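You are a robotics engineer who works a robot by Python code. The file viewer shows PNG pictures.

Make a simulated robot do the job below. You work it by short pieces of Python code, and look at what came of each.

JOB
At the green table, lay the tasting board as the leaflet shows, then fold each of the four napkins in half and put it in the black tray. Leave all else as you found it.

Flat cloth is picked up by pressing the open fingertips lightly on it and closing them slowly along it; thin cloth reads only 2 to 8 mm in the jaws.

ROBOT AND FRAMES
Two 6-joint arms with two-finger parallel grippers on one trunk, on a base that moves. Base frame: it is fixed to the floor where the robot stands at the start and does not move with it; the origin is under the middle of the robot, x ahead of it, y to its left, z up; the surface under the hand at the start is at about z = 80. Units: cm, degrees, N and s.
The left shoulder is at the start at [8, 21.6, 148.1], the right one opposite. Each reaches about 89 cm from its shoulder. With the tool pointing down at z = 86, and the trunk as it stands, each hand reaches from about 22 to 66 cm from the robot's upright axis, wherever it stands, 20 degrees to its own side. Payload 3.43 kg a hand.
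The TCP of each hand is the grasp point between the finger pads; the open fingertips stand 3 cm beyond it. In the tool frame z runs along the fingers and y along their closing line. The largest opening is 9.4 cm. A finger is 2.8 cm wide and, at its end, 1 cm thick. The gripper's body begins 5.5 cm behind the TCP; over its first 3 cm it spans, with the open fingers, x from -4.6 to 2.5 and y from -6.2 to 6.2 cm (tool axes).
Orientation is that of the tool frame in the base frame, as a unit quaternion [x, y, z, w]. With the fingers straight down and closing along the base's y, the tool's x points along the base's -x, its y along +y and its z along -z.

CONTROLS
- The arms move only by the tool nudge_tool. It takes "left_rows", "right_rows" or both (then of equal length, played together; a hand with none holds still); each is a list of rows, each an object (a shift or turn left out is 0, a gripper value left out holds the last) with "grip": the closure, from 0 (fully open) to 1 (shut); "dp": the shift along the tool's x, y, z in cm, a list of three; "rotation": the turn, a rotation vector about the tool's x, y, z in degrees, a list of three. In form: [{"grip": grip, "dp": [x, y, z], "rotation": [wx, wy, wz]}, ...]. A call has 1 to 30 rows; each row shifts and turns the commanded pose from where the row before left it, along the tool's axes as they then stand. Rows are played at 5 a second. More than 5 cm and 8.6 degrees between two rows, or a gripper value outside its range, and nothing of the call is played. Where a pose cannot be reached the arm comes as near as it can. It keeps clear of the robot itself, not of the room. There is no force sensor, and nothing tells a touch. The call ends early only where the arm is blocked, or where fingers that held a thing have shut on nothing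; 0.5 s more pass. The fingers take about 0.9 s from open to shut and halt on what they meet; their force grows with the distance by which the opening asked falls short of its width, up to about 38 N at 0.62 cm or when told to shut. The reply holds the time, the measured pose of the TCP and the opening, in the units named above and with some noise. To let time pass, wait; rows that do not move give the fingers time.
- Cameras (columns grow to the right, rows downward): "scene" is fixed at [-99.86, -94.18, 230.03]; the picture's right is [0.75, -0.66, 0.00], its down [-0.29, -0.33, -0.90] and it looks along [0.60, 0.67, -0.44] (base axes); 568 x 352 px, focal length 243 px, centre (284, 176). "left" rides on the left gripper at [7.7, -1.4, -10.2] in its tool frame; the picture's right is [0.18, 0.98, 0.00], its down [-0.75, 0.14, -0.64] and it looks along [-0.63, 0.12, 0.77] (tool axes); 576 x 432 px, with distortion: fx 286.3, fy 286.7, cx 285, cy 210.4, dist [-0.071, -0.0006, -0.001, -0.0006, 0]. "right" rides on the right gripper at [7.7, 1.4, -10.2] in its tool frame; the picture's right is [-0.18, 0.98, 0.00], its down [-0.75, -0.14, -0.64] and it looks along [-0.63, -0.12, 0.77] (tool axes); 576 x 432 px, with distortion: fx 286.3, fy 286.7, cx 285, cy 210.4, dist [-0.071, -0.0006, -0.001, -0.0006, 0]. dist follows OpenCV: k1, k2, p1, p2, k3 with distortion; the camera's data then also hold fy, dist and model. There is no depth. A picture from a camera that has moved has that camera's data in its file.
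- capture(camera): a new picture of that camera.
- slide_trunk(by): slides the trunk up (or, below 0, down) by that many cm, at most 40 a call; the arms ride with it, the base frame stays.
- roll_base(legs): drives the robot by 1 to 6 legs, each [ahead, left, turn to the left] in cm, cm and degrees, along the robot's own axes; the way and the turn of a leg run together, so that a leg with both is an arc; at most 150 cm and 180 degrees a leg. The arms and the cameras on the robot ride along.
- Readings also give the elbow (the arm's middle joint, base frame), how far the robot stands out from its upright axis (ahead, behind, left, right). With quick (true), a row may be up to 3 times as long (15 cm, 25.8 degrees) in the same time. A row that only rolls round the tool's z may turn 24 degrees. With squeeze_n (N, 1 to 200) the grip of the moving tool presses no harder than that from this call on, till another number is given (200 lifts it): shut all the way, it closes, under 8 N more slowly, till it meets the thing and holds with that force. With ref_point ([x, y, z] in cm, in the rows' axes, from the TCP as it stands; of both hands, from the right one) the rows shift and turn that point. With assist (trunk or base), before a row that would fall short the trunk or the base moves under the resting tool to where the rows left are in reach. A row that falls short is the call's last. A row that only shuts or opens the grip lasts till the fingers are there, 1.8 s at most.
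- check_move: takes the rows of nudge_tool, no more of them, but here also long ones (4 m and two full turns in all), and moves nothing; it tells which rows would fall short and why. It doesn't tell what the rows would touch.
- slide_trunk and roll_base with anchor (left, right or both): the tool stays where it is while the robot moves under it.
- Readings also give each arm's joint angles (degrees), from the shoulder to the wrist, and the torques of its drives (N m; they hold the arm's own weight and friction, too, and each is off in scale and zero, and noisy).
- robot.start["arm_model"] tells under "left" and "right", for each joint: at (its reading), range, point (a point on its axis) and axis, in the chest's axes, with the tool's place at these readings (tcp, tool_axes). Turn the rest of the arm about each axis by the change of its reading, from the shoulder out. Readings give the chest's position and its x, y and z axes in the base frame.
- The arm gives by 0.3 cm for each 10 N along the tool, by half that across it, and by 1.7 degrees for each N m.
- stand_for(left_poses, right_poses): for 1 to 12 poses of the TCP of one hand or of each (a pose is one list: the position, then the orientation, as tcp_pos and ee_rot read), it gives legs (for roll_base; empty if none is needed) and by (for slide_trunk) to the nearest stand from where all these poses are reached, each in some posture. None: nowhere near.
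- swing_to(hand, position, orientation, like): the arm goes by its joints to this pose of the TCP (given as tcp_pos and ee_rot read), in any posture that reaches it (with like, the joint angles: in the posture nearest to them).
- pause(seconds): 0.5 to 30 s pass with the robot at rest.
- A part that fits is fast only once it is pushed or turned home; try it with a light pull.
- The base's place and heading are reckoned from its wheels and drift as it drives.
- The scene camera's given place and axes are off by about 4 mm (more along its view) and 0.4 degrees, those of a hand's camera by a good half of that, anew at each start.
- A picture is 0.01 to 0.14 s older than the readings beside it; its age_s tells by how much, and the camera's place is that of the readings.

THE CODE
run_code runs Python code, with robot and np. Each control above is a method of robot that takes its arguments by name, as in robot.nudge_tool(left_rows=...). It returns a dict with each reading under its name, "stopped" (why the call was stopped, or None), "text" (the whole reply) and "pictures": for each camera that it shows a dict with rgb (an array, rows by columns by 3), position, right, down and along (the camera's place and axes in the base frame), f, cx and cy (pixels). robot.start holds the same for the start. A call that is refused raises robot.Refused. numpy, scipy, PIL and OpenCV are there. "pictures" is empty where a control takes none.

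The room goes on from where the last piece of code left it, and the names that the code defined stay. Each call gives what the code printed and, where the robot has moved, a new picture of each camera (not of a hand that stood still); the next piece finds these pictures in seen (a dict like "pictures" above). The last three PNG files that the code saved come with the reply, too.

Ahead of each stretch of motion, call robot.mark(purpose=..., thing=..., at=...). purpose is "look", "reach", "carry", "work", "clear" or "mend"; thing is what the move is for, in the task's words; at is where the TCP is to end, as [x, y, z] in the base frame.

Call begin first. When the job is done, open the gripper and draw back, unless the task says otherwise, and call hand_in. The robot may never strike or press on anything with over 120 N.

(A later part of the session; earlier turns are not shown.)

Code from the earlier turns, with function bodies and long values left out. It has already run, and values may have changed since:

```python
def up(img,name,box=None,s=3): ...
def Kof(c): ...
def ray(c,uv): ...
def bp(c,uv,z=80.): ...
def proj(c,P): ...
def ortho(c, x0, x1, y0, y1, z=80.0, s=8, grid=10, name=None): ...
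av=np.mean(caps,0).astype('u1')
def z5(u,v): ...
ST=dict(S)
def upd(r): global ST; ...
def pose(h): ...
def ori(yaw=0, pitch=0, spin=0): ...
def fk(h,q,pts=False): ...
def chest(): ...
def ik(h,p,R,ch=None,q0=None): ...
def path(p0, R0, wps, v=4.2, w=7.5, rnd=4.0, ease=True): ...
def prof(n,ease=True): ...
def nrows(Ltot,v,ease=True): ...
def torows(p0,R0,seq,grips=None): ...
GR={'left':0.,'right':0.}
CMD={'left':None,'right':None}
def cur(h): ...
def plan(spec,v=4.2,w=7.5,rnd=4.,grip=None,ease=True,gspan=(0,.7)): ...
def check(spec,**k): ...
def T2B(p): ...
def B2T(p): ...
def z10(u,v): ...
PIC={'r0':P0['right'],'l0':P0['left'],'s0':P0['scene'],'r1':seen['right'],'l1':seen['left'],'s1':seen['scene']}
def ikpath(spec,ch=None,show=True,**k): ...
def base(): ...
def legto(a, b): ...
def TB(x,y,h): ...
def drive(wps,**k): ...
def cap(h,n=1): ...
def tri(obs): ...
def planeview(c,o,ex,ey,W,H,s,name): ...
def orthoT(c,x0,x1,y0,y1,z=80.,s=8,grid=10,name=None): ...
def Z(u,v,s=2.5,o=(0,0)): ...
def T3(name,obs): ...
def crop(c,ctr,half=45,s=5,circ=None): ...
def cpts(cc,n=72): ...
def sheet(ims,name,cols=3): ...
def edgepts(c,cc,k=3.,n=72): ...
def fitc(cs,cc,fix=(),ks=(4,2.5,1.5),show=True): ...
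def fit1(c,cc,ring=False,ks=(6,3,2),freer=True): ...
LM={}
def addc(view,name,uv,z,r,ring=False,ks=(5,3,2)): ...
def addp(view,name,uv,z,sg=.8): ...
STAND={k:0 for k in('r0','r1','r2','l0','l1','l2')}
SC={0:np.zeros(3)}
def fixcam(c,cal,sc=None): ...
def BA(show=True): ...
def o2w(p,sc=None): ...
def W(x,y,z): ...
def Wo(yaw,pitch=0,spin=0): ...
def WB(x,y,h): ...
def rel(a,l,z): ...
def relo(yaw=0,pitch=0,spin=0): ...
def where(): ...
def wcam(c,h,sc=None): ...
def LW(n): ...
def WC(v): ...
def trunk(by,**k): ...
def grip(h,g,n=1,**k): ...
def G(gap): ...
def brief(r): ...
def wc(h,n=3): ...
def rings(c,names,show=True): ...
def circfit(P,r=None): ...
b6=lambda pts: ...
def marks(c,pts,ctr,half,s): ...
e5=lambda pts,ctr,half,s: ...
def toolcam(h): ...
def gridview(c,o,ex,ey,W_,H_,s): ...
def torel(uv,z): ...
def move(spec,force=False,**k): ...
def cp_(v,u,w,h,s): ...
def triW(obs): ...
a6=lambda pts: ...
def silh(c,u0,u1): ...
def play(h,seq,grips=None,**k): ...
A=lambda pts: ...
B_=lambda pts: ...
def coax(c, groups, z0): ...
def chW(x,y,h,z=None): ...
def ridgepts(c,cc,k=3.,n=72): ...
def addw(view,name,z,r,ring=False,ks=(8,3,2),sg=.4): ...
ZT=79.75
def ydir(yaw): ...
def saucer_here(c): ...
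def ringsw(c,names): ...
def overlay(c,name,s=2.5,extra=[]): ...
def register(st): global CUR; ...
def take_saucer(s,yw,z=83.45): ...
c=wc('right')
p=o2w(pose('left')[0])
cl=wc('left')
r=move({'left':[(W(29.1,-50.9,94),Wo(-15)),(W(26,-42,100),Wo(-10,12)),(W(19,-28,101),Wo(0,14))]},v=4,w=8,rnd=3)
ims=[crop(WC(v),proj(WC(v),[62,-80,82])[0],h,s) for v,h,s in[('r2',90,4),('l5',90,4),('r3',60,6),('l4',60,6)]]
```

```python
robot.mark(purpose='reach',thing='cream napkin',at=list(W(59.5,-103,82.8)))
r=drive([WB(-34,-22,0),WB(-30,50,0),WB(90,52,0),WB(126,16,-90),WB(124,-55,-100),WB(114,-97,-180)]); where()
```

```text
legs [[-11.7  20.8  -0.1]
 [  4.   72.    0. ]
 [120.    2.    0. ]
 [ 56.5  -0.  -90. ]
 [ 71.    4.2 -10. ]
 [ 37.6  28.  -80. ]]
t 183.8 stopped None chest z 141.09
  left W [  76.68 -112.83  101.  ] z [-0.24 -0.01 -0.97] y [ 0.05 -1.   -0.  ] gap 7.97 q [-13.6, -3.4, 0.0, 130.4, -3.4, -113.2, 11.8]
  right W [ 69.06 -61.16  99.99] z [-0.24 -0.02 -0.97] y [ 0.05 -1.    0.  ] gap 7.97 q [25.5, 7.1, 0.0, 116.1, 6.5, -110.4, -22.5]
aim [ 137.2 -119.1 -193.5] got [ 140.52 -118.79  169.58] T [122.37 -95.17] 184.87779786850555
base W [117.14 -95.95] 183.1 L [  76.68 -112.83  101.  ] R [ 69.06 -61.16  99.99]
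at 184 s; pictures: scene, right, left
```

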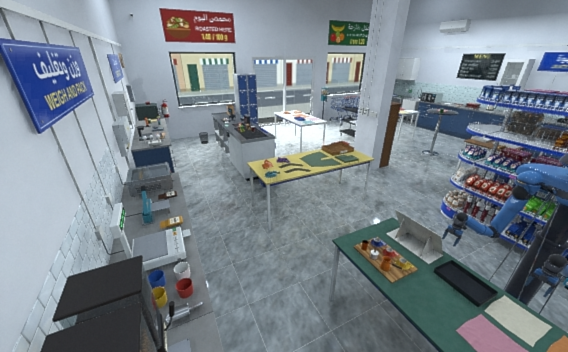

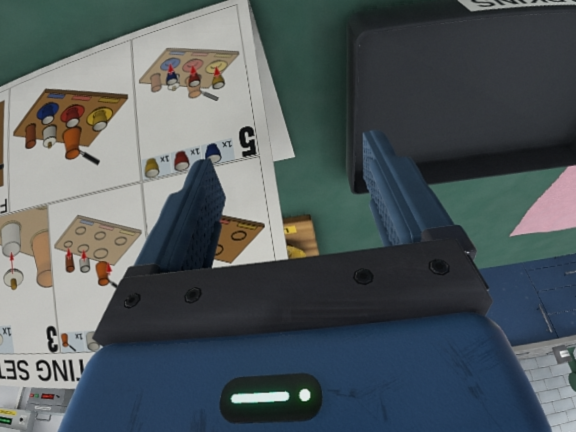

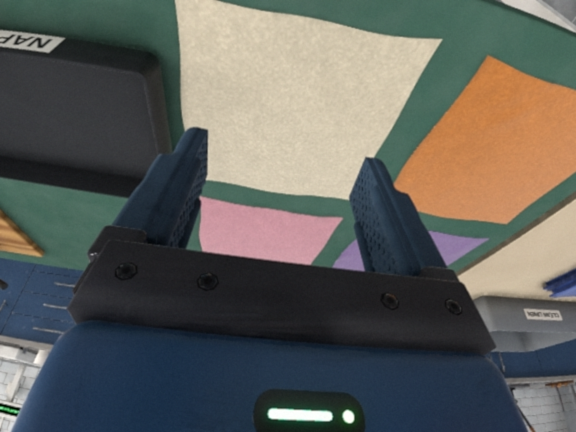

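```python
PIC['r32']=cap('right',4); PIC['l32']=cap('left',4); STAND.update(r32=7,l32=7); SC[7]=SC[6].copy()
c10=WC('r31')
# napkin corners from the near-side pictures
def addW(name,p): LM[name]=T2B(p)
ZN=ZT+.15
up(PIC['r31']['rgb'],'t.jpg')
addW('pinkFL',bp(WC('r31'),(167,193),ZN)); addW('pinkFR',bp(WC('r31'),(34,214),ZN)); addW('pinkNL',bp(WC('r31'),(42,16),ZN)); addW('creamNR',bp(WC('r31'),(60,231),ZN)); addW('orNL',bp(WC('r31'),(39,233),ZN)); addW('orFR',bp(WC('r31'),(43,292),ZN))
for n in('pinkFL','pinkFR','pinkNL','creamNR','orNL','orFR'): print(n,LW(n))
addp('l32','pinkFR',(343,217),ZN); addp('l32','pinkFL',(202,199),ZN); addp('r32','pinkNL',(510,236),ZN); addp('r32','st2',(295,158),80); 
register(7)
sheet([ortho(WC(v),0,90,-170,-50,z=ZN,s=6,grid=10) for v in('r32','l32')],'a.png',2)
s_now=cap('scene',6)['rgb']
sheet([crop({'rgb':av},(420,240),40,8),crop({'rgb':s_now},(420,240),40,8)],'b.png',2)
```

```text
pinkFL [  42.99 -101.07   79.9 ]
pinkFR [  42.56 -125.96   79.9 ]
pinkNL [  17.93 -100.19   79.9 ]
creamNR [  48.12 -125.67   79.9 ]
orNL [  47.75 -130.28   79.9 ]
orFR [  73.06 -155.69   79.9 ]
stand 7 [-0.27  8.07 -5.71] res [ 5.04  1.45  3.04 -2.85 -1.37 -0.01 -2.24  0.43]
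base W [113.56 -97.09] 179.2 L [  72.03 -111.15  101.  ] R [ 67.98 -59.08  99.99]
at 184 s; pictures: a.png, b.png
```

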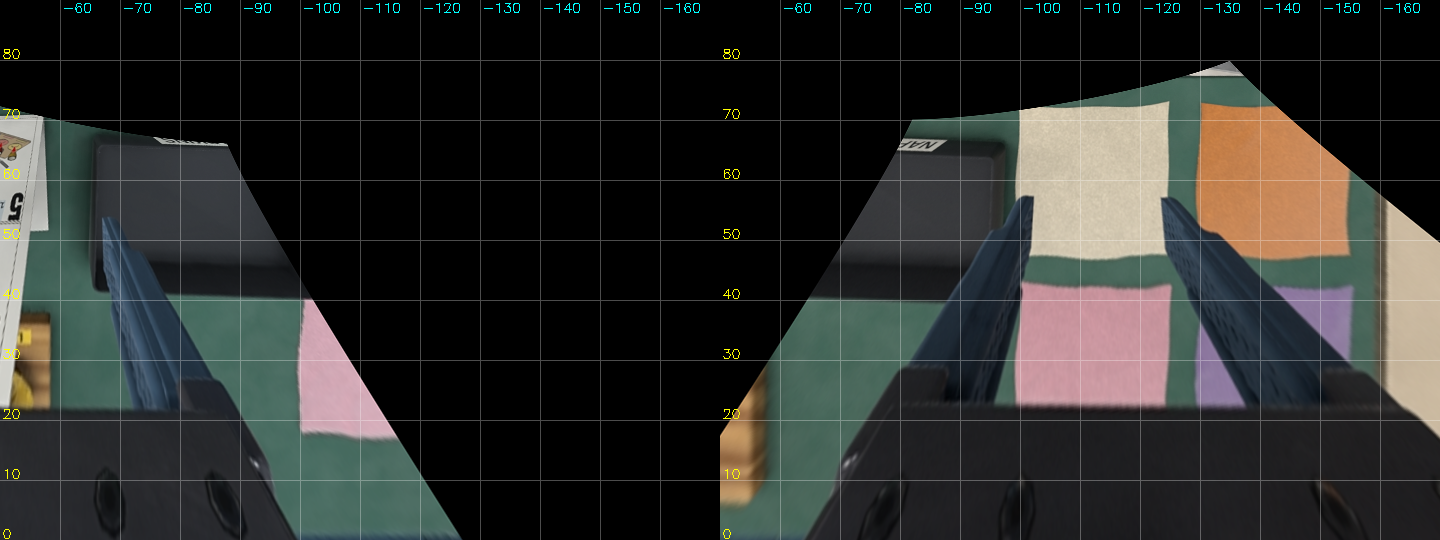

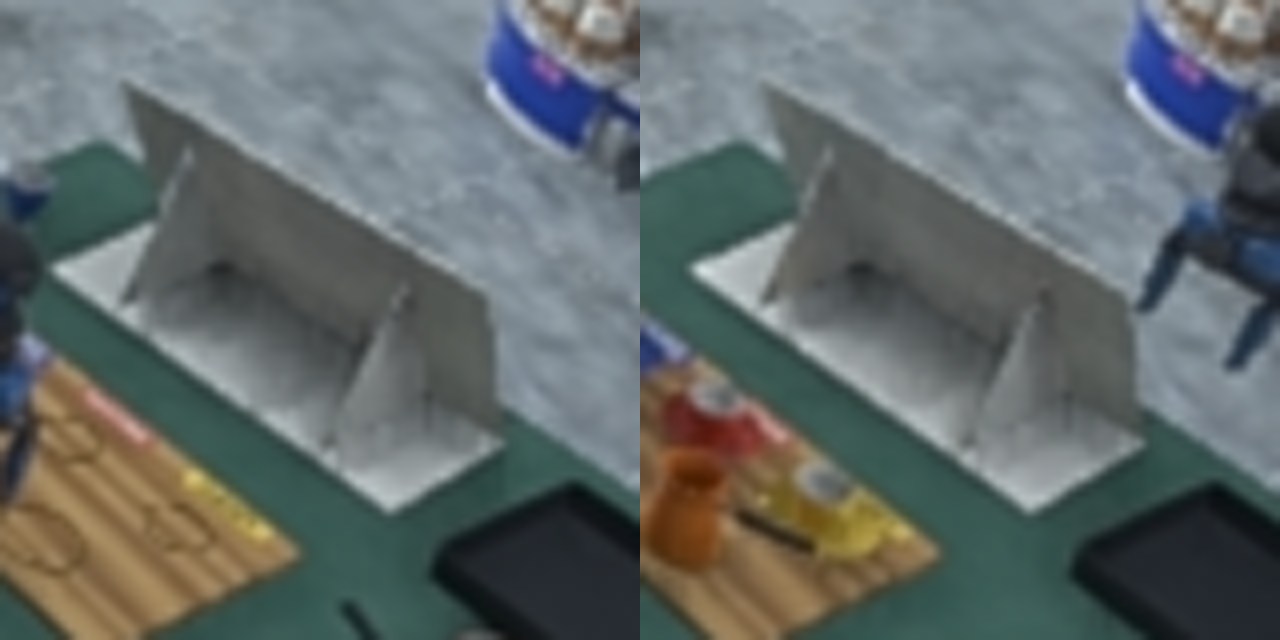

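```python
def NO(h,lean=0):
    # jaws along the table's depth, camera outward; lean: fingers point away from the robot
    return Wo(180,lean,-90 if h=='left' else 90)
A_=9.8
def both(x,yc,z,lean=0,a=None):
    a=A_ if a is None else a
    return {'left':(W(x,yc-a,z),NO('left',lean)),'right':(W(x,yc+a,z),NO('right',lean))}
def spec(*bs): return {h:[b[h] for b in bs] for h in('left','right')}
robot.mark(purpose='reach',thing='cream napkin',at=list(W(59.9,-102.4,83)))
sp={'left':[(W(62,-122,94),Wo(180,4,-80)),both(59.9,-112.2,88.5)['left']],'right':[(W(68,-76,98),Wo(180,10,15)),(W(61,-98,93),Wo(180,3,82)),both(59.9,-112.2,88.5)['right']]}
r=move(sp,v=4.2,w=8.2,rnd=3,grip={'left':G(5.2),'right':G(5.2)})
cl=wc('left',4); cr_=wc('right',4)
sheet([ortho(c,42,78,-130,-94,z=ZN,s=20,grid=2) for c in(cr_,cl)],'a.png',2)
```

```text
left 16 rows maxerr 0.0 margin [ 94.  63.  17. 161.   2.  78.] end [   5.   16.    0.   84.   -0. -100.  -94.]
right 16 rows maxerr 0.0 margin [ 76.  68.  28. 158.   4. 112.] end [-31.  30.   0.  62.   0. -92. -60.]
t 187.5 stopped None chest z 141.09
  left W [  59.87 -122.01   88.42] z [ 0.  0. -1.] y [-1. -0. -0.] gap 5.28 q [5.2, 16.1, 0.0, 83.5, 0.1, -99.9, -94.2]
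  right W [  59.87 -102.49   88.34] z [ 0.    0.01 -1.  ] y [1. 0. 0.] gap 5.28 q [-31.5, 30.4, 0.0, 61.1, -0.4, -91.8, -59.5]
at 187 s; pictures: scene, right, left, a.png
```

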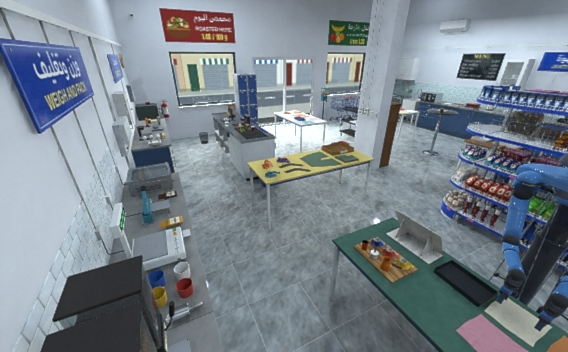

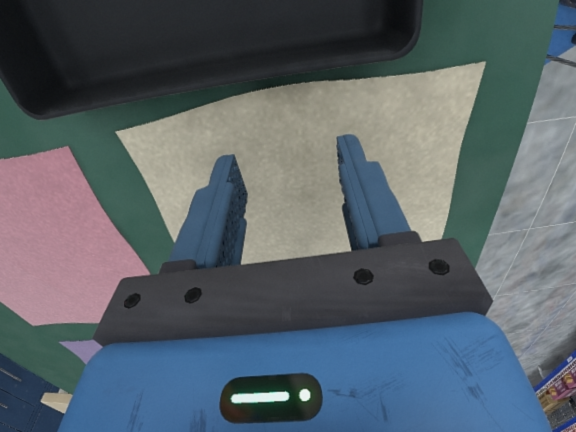

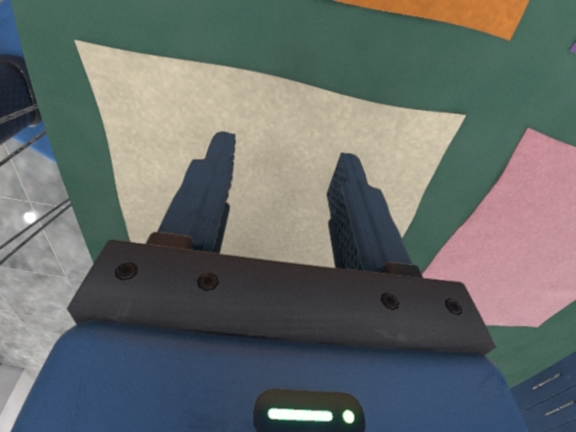

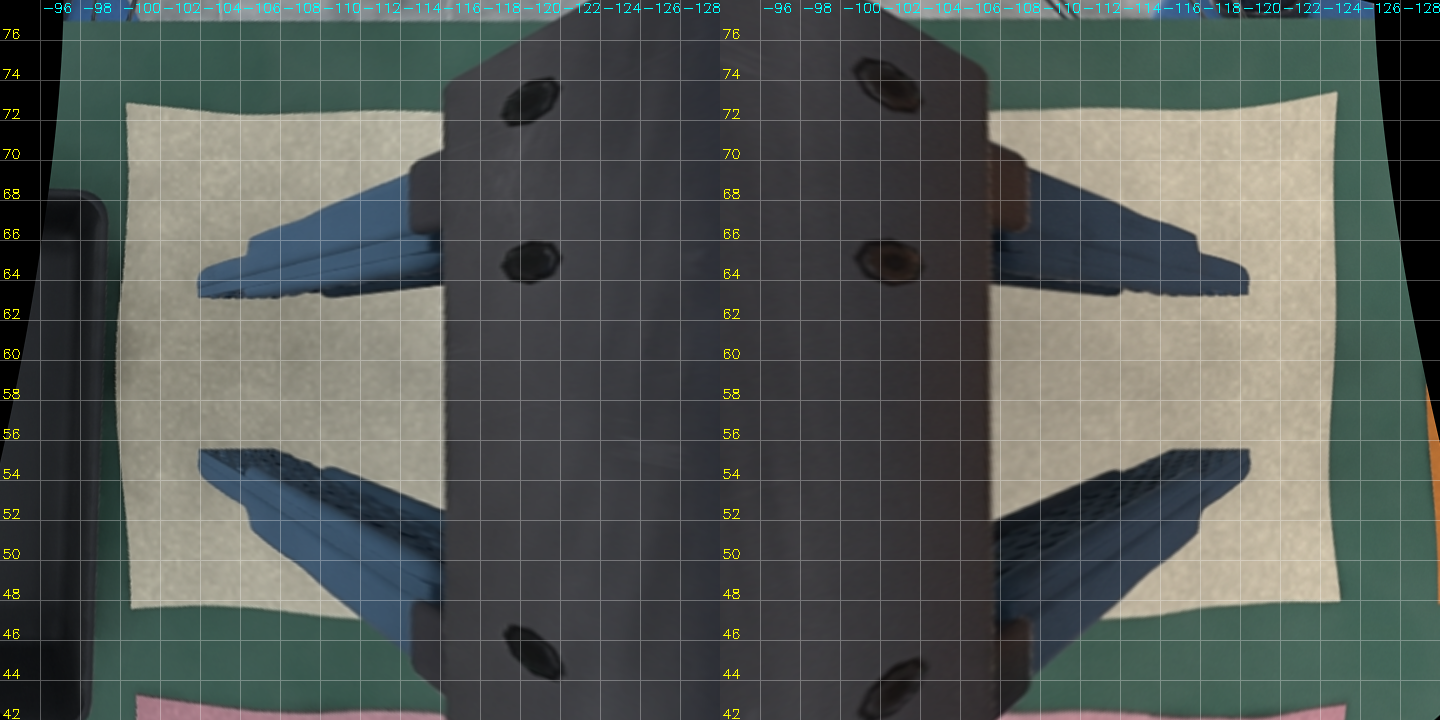

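```python
print(ST['left_joint torques'],ST['right_joint torques'])
PL=np.array([60.35,-122.1]); PR=np.array([60.05,-102.5])
def at(z,dx=0,dy=0,lean=0,din=0): return {'left':(W(PL[0]+dx,PL[1]+dy+din,z),NO('left',lean)),'right':(W(PR[0]+dx,PR[1]+dy-din,z),NO('right',lean))}
r=move(spec(at(83.05)),v=1.7,keep=True)
print(ST['left_joint torques'],ST['right_joint torques'])
```

```text
[-0.19, 12.4, 0.5, 6.89, 0.01, -0.16, 0.08] [0.22, 16.32, -0.42, 7.29, 0.01, 0.03, -0.11]
left 5 rows maxerr 0.0 margin [102.  81.  65. 164.  16.  78.] end [  5.  15.   0.  75.  -0. -90. -94.]
right 5 rows maxerr 0.0 margin [ 76.  92.  46. 164.  25. 112.] end [-31.  32.   0.  48.   0. -81. -59.]
t 189.5 stopped None chest z 141.1
  left W [  60.28 -122.13   83.12] z [-0. -0. -1.] y [-1.  0.  0.] gap 5.15 q [5.3, 15.3, 0.0, 75.0, -0.1, -90.1, -94.8]
  right W [  59.98 -102.43   83.13] z [-0. -0. -1.] y [ 1. -0. -0.] gap 5.18 q [-31.4, 32.1, 0.0, 48.7, -0.1, -80.8, -59.2]
[0.08, 12.53, 0.12, 6.69, 0.02, -0.14, 0.04] [-0.64, 16.22, -0.25, 6.82, 0.0, -0.06, -0.08]
at 190 s; pictures: scene, right, left
```

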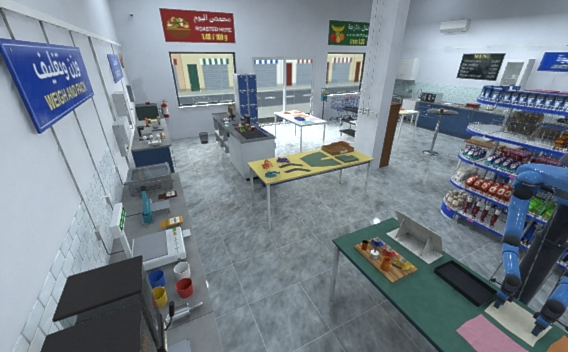

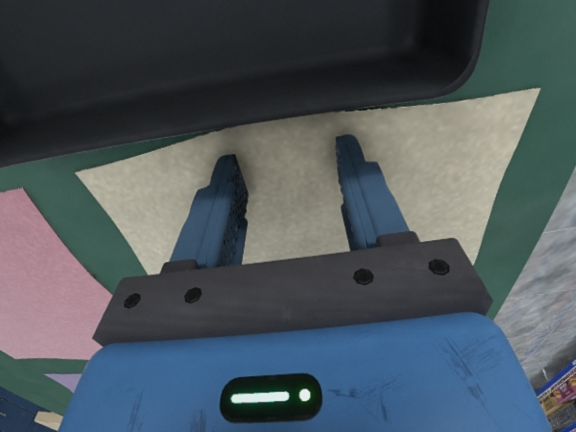

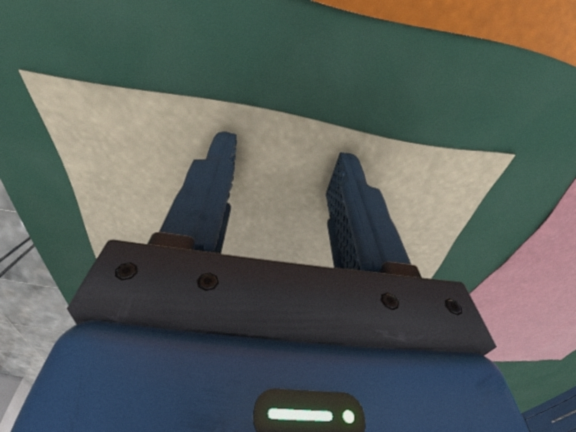

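```python
r=move(spec(at(82.7)),v=1.0,keep=True)
print(ST['left_joint torques'],ST['right_joint torques'])
```

```text
left 1 rows maxerr 0.0 margin [102.  81.  72. 164.  26.  77.] end [  5.  15.   0.  74.  -0. -89. -95.]
right 1 rows maxerr 0.0 margin [ 76.  92.  45. 164.  35. 113.] end [-31.  32.   0.  47.   0. -80. -59.]
t 190.1 stopped None chest z 141.12
  left W [  60.29 -122.13   83.1 ] z [-0. -0. -1.] y [-1.    0.01  0.  ] gap 5.15 q [5.3, 15.6, 0.0, 74.4, -0.2, -89.8, -94.8]
  right W [  59.98 -102.44   83.11] z [-0.  0. -1.] y [ 1. -0. -0.] gap 5.18 q [-31.4, 32.6, 0.0, 47.6, -0.1, -80.3, -59.3]
[-0.39, 10.02, 0.31, 4.19, 0.15, -0.14, 0.08] [-0.37, 13.29, -0.44, 4.53, 0.21, 0.32, -0.08]
at 190 s; pictures: scene
```

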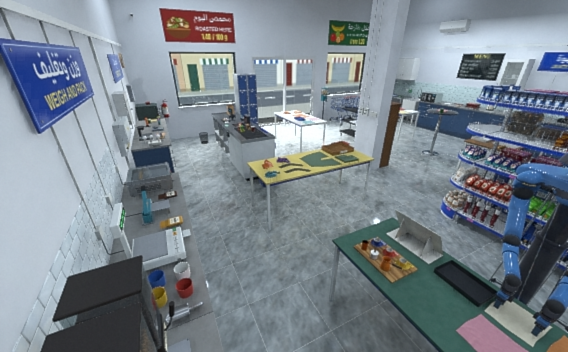

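```python
def pinch(n=10):
    gs=list(np.linspace(GR['left'],1,n+1)[1:])+[1]
    r=upd(robot.nudge_tool(left_rows=[{'grip':float(g)} for g in gs],right_rows=[{'grip':float(g)} for g in gs],squeeze_n=25)); GR['left']=GR['right']=1; brief(r); return r
robot.mark(purpose='work',thing='cream napkin: pinch the fold',at=list(W(*PR,83.1)))
r=pinch()
```

```text
t 194.1 stopped None chest z 141.1
  left W [  60.36 -122.06   83.1 ] z [-0.01 -0.   -1.  ] y [-1.    0.    0.01] gap 0.29 q [5.2, 15.3, 0.0, 74.9, -0.2, -89.7, -94.5]
  right W [  59.95 -102.54   83.21] z [-0.   -0.01 -1.  ] y [ 1.   -0.01 -0.  ] gap 0.29 q [-31.2, 32.1, 0.0, 48.6, 0.6, -80.2, -59.5]
at 194 s; pictures: scene, right, left
```

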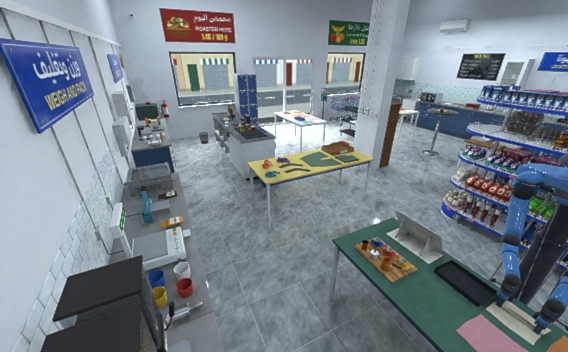

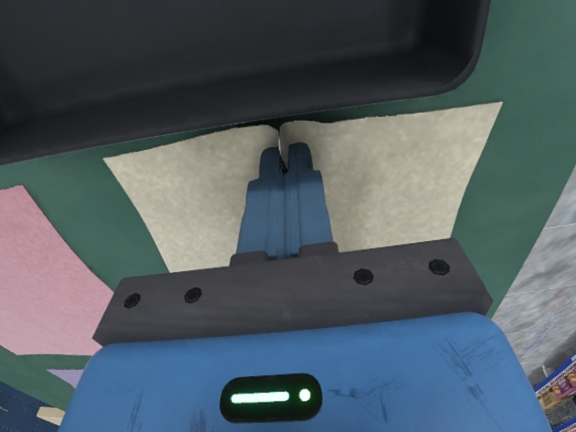

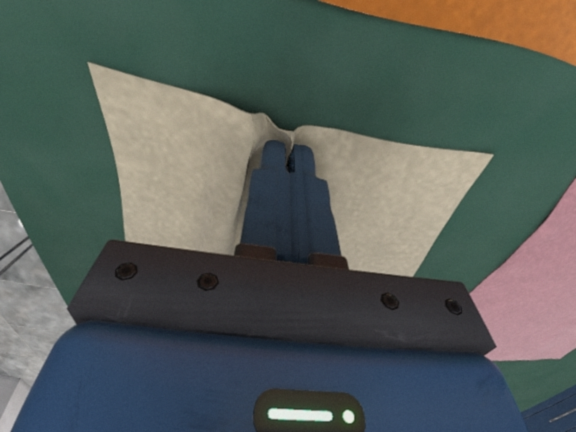

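```python
cl=wc('left',3); cr_=wc('right',3)
sheet([ortho(c,42,78,-130,-94,z=ZN,s=20,grid=2) for c in(cr_,cl)],'a.png',2)
sheet([crop(cr_,(286,160),60,6),crop(cl,(286,160),60,6)],'b.png',2)
```

```text
at 194 s; pictures: a.png, b.png
```

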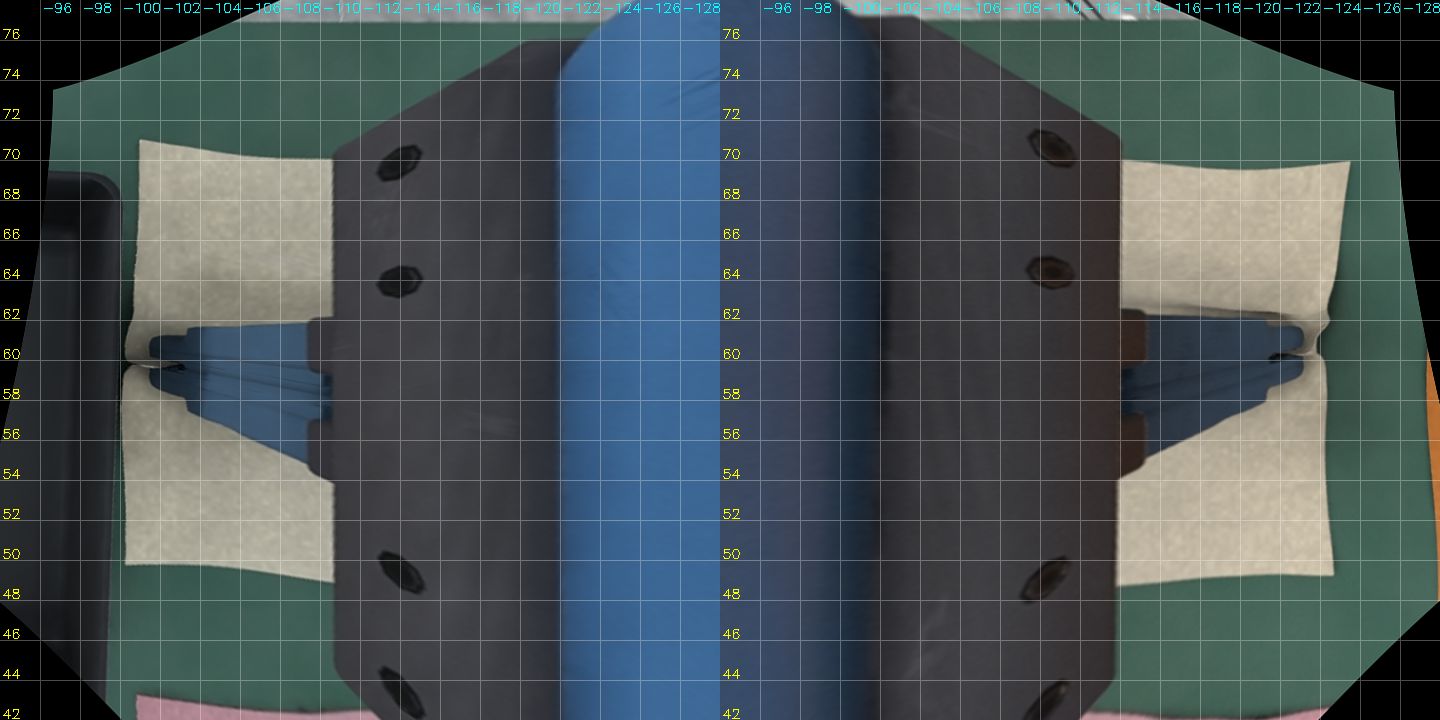

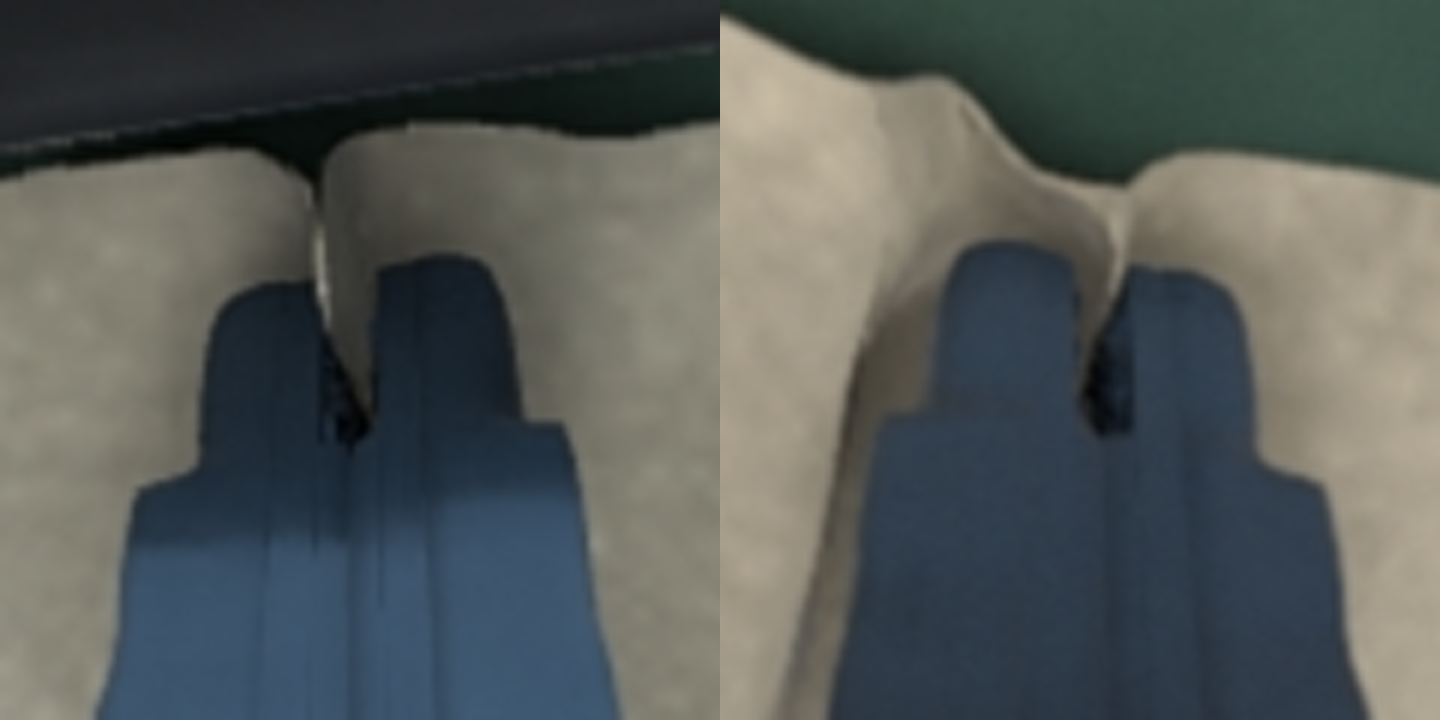

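```python
robot.mark(purpose='work',thing='cream napkin: fold in half',at=list(W(*PR,99)))
r=move(spec(at(90,lean=2),at(99,lean=12)),v=2.2,keep=True)
robot.pause(seconds=.5)
s=cap('scene',6); cl=wc('left',3); cr_=wc('right',3)
sheet([crop(s,(520,300),48,10)],'a.png',1)
sheet([crop(cr_,(286,140),140,2.5),crop(cl,(286,140),140,2.5)],'b.png',2)
```

```text
left 10 rows maxerr 0.0 margin [101.  79.  40. 163.   7.  77.] end [   6.   13.    0.  107.    1. -108.  -95.]
right 10 rows maxerr 0.0 margin [ 73.  92.  47. 157.  12. 113.] end [ -34.   26.    0.   87.   -7. -103.  -59.]
t 196.6 stopped None chest z 141.09
  left W [  60.39 -122.09   99.03] z [-0.21 -0.   -0.98] y [-0.98 -0.    0.21] gap 0.26 q [5.8, 12.1, 0.0, 107.9, 1.1, -107.8, -94.6]
  right W [  60.04 -102.38   99.05] z [-0.2  -0.01 -0.98] y [ 0.98 -0.   -0.2 ] gap 0.22 q [-33.7, 25.2, 0.0, 88.2, -6.2, -103.1, -59.0]
at 198 s; pictures: scene, right, left, a.png, b.png
```

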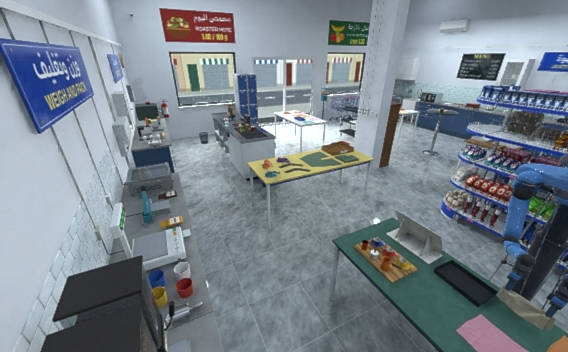

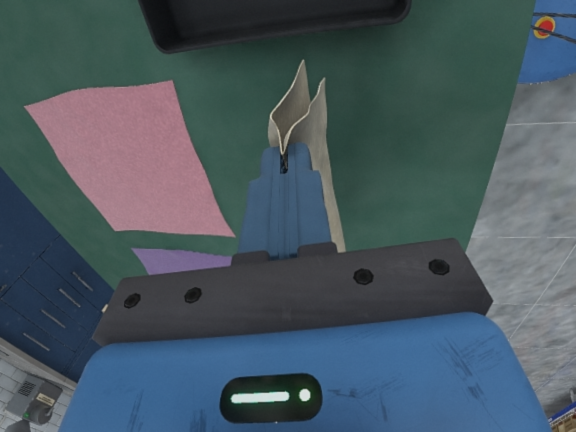

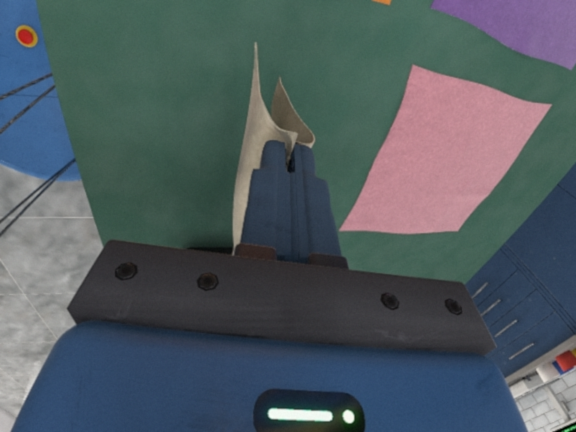

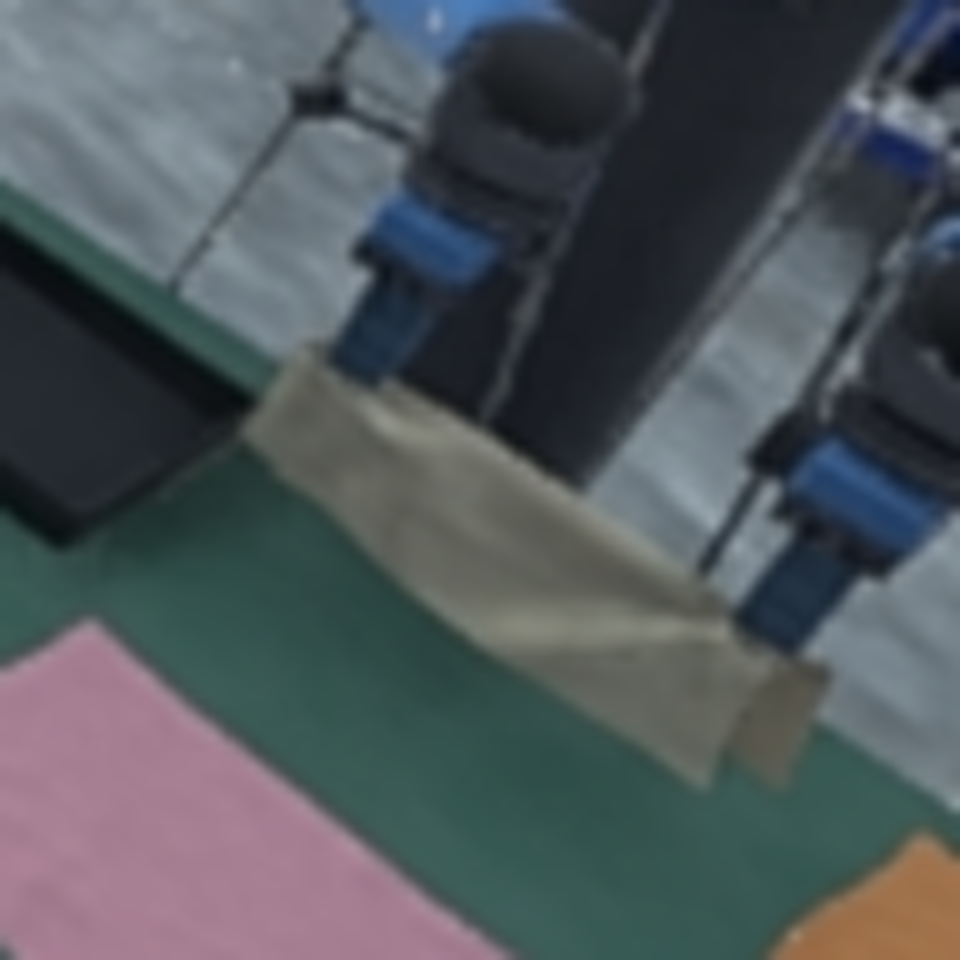

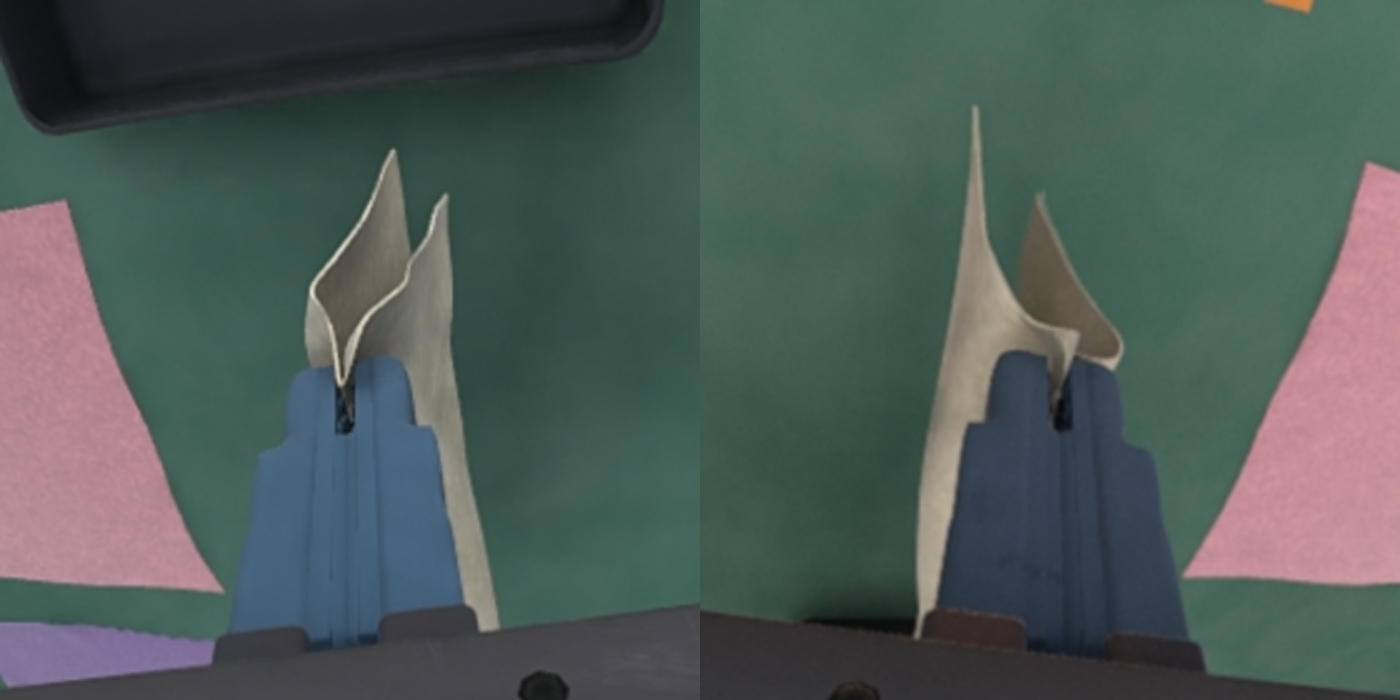

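```python
def tipat(x,z,yc,lean):
    s_,c_=np.sin(np.radians(lean)),np.cos(np.radians(lean))
    return both(x+3*s_,yc,z+3*c_,lean)
YC=-81.8
robot.mark(purpose='carry',thing='cream napkin',at=list(W(62.5,YC+A_,84.3)))
r=move(spec(tipat(51,96.2,YC-1,18),tipat(49.6,93,YC,20)),v=3.0,rnd=2,keep=True)
s=cap('scene',6); cl=wc('left',3); cr_=wc('right',3)
sheet([crop(s,(470,280),48,10)],'a.png',1)
sheet([ortho(c,40,74,-102,-62,z=84.2,s=18,grid=2) for c in(cr_,cl)],'b.png',2)
```

```text
left 14 rows maxerr 0.0 margin [ 78.  78.  40. 154.   7.  79.] end [-29.  33.   0.  68. -10. -83. -61.]
right 14 rows maxerr 0.0 margin [ 74.  86.  51. 157.  12.  78.] end [  3.  22.   0.  86.   1. -88. -94.]
t 200.8 stopped None chest z 141.09
  left W [ 50.73 -91.5   95.87] z [-0.35 -0.   -0.94] y [-0.94  0.    0.35] gap 0.26 q [-28.9, 32.6, 0.0, 68.7, -10.0, -83.6, -60.8]
  right W [ 50.65 -71.87  95.68] z [-0.34 -0.   -0.94] y [ 0.94 -0.   -0.34] gap 0.22 q [3.4, 21.7, 0.0, 86.1, 1.5, -87.8, -93.9]
at 201 s; pictures: scene, right, left, a.png, b.png
```

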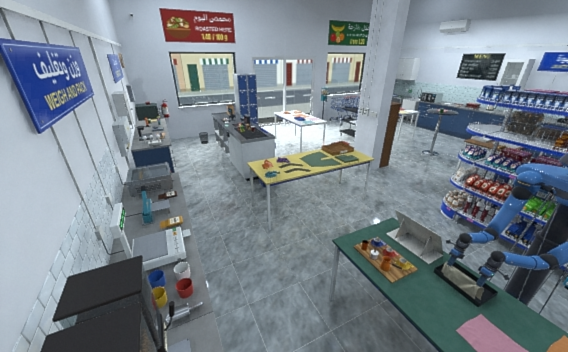

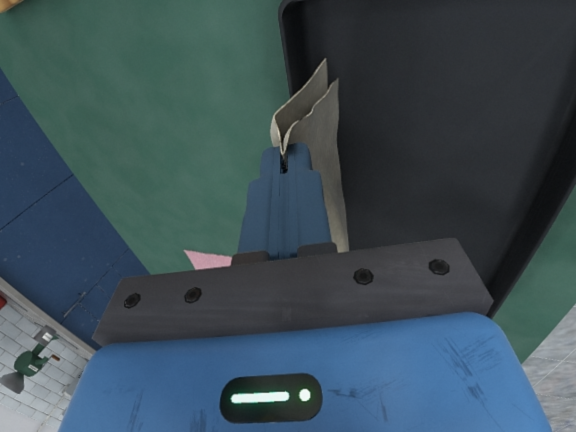

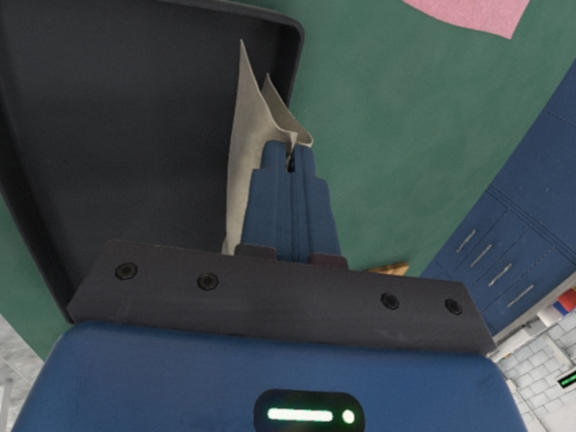

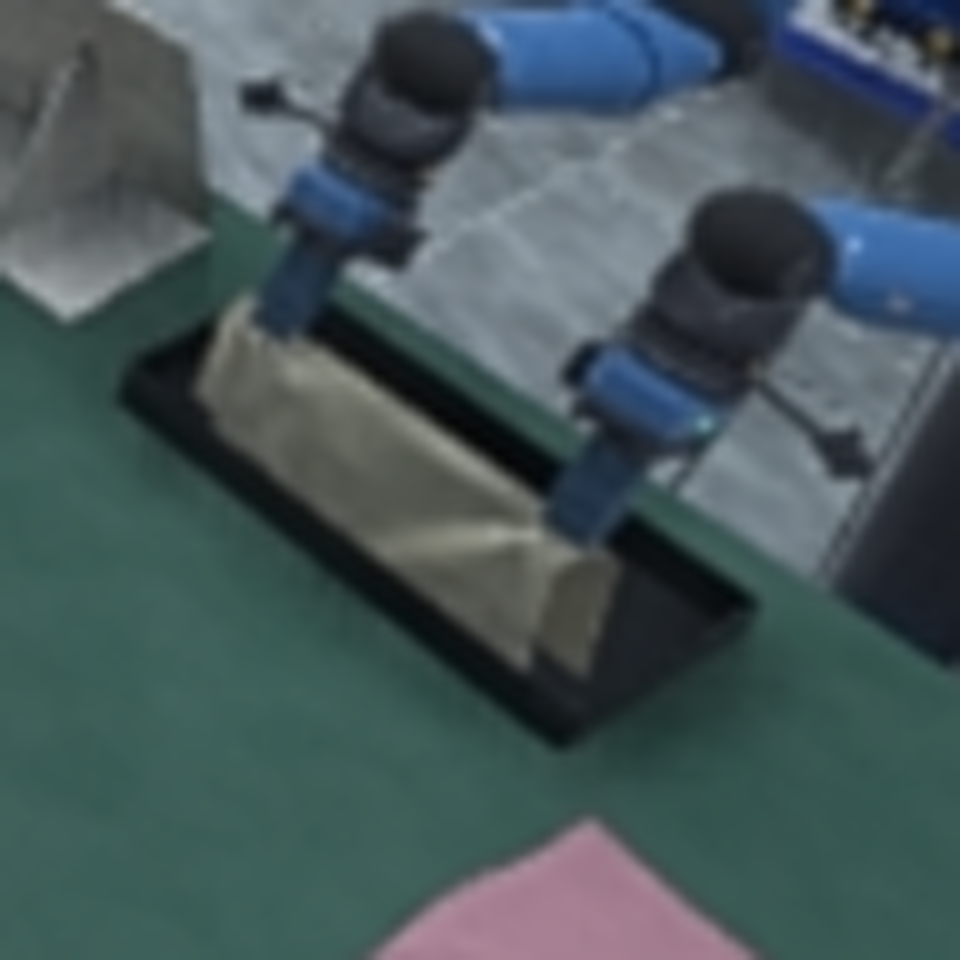

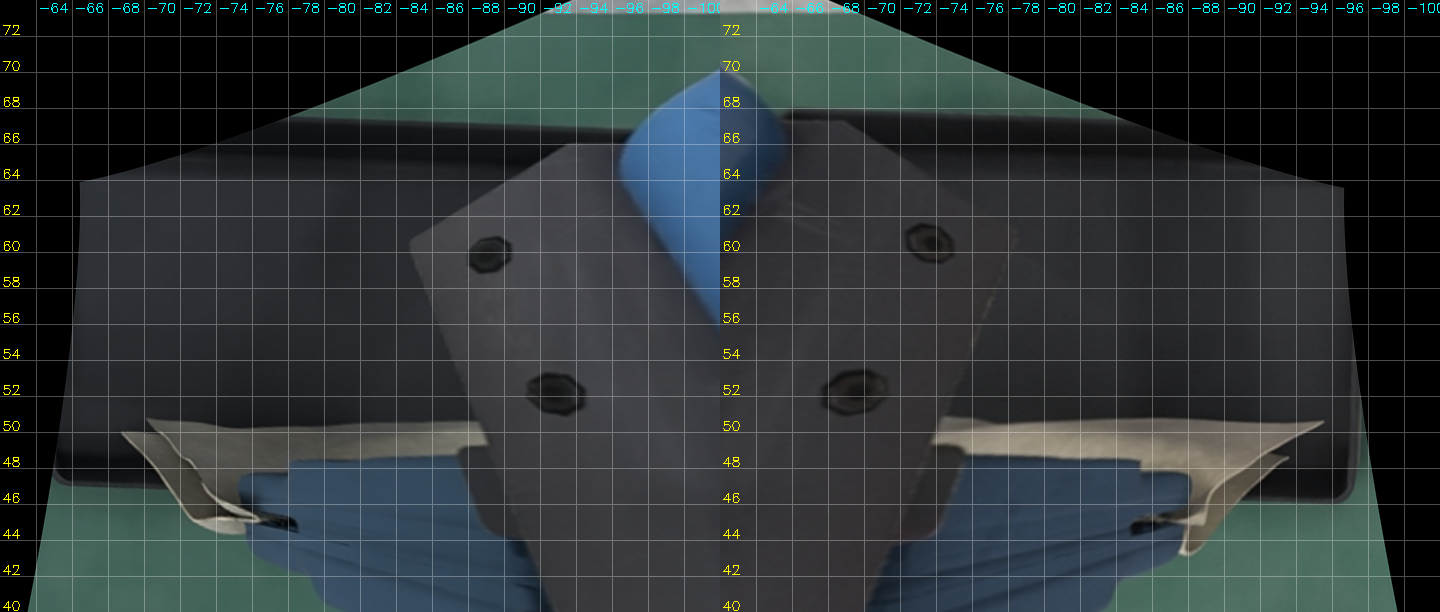

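```python
YC=-81.2
r=move(spec(tipat(49.7,91.3,YC,22),tipat(51.8,89.3,YC,25),tipat(57,85.6,YC,30),tipat(61,81.9,YC,32)),v=1.5,rnd=1.5,keep=True)
print(ST['left_joint torques'],ST['right_joint torques'])
s=cap('scene',6); sheet([crop(s,(470,280),48,10)],'a.png',1)
```

```text
left 14 rows maxerr 0.0 margin [ 67.  77.  65. 142.  33. 112.] end [-40.  11.   0.  78. -22. -65. -44.]
right 14 rows maxerr 0.0 margin [101.  61.  51. 160.  28.  74.] end [  6.  -5.   0.  96.   4. -60. -98.]
t 204.6 stopped None chest z 141.09
  left W [ 62.66 -91.    84.47] z [-0.53  0.   -0.85] y [-0.85  0.    0.53] gap 0.26 q [-40.2, 10.5, 0.0, 78.5, -22.3, -65.5, -44.1]
  right W [ 62.71 -71.36  84.3 ] z [-0.53 -0.   -0.85] y [ 0.85 -0.   -0.53] gap 0.22 q [6.5, -4.9, 0.0, 96.2, 4.6, -59.4, -98.3]
[-0.08, 11.1, -0.24, 6.83, -0.57, 0.08, 0.08] [-0.13, 7.28, -0.53, 7.88, -0.09, 0.56, -0.03]
at 205 s; pictures: scene, right, left, a.png
```

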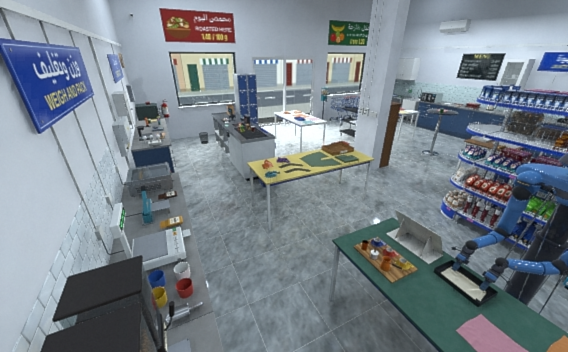

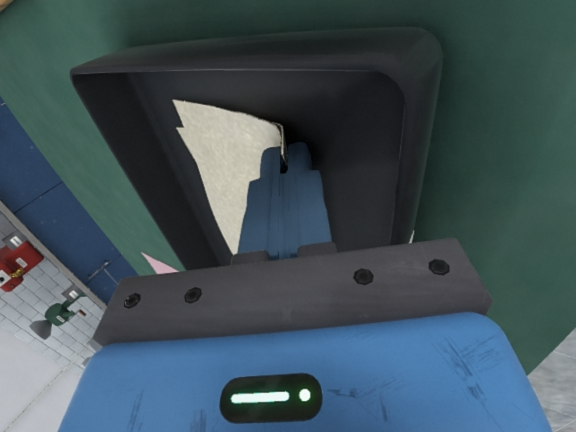

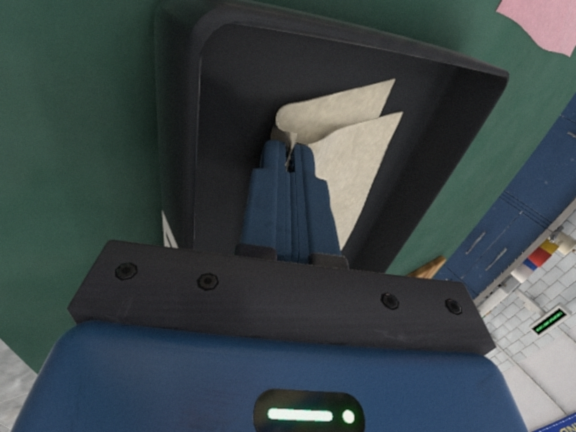

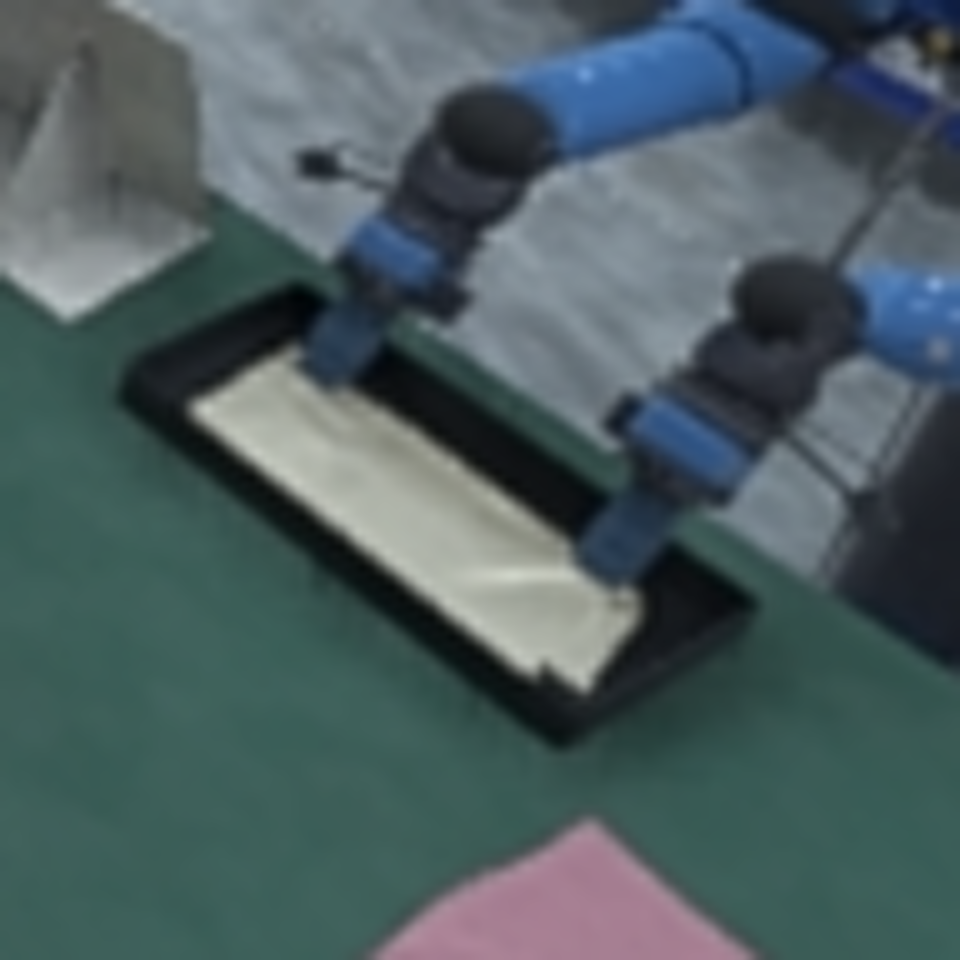

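```python
cl=wc('left',3); cr_=wc('right',3)
print(bp(cr_,[(173,100),(177,128)],80.3),bp(cl,[(395,79),(403,112)],80.3))
robot.mark(purpose='clear',thing='cream napkin',at=list(W(66,YC+A_,95)))
def release(gap=2.2):
    g=G(gap); r=upd(robot.nudge_tool(left_rows=[{'grip':g}],right_rows=[{'grip':g}])); GR['left']=GR['right']=g; return r
release()
r=move(spec(tipat(63.2,84.6,YC,32),tipat(62.5,90,YC,20),tipat(59,94,YC,8)),v=2.6,rnd=2,keep=True)
cl=wc('left',3); cr_=wc('right',3)
sheet([ortho(c,42,72,-100,-62,z=80.3,s=18,grid=2) for c in(cr_,cl)],'b.png',2)
s=cap('scene',6); sheet([crop(s,(470,280),48,10)],'a.png',1)
```

```text
[[ 51.23 -68.47  80.3 ]
 [ 50.24 -70.69  80.3 ]] [[ 52.68 -95.    80.3 ]
 [ 50.23 -92.69  80.3 ]]
left 8 rows maxerr 0.0 margin [ 65.  74.  56. 142.  13. 114.] end [ -32.   27.    0.   82.   -4. -102.  -58.]
right 8 rows maxerr 0.0 margin [100.  59.  39. 160.   8.  74.] end [   4.   16.    0.   99.    1. -107.  -95.]
t 207.4 stopped None chest z 141.09
  left W [ 59.56 -90.95  97.02] z [-0.14 -0.   -0.99] y [-0.99 -0.    0.14] gap 2.18 q [-32.1, 26.7, 0.0, 82.5, -4.6, -102.2, -58.3]
  right W [ 59.52 -71.24  96.87] z [-0.14 -0.01 -0.99] y [ 0.99 -0.   -0.14] gap 2.21 q [4.9, 15.6, 0.0, 99.3, 1.2, -107.0, -95.1]
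at 207 s; pictures: scene, right, left, b.png, a.png
```

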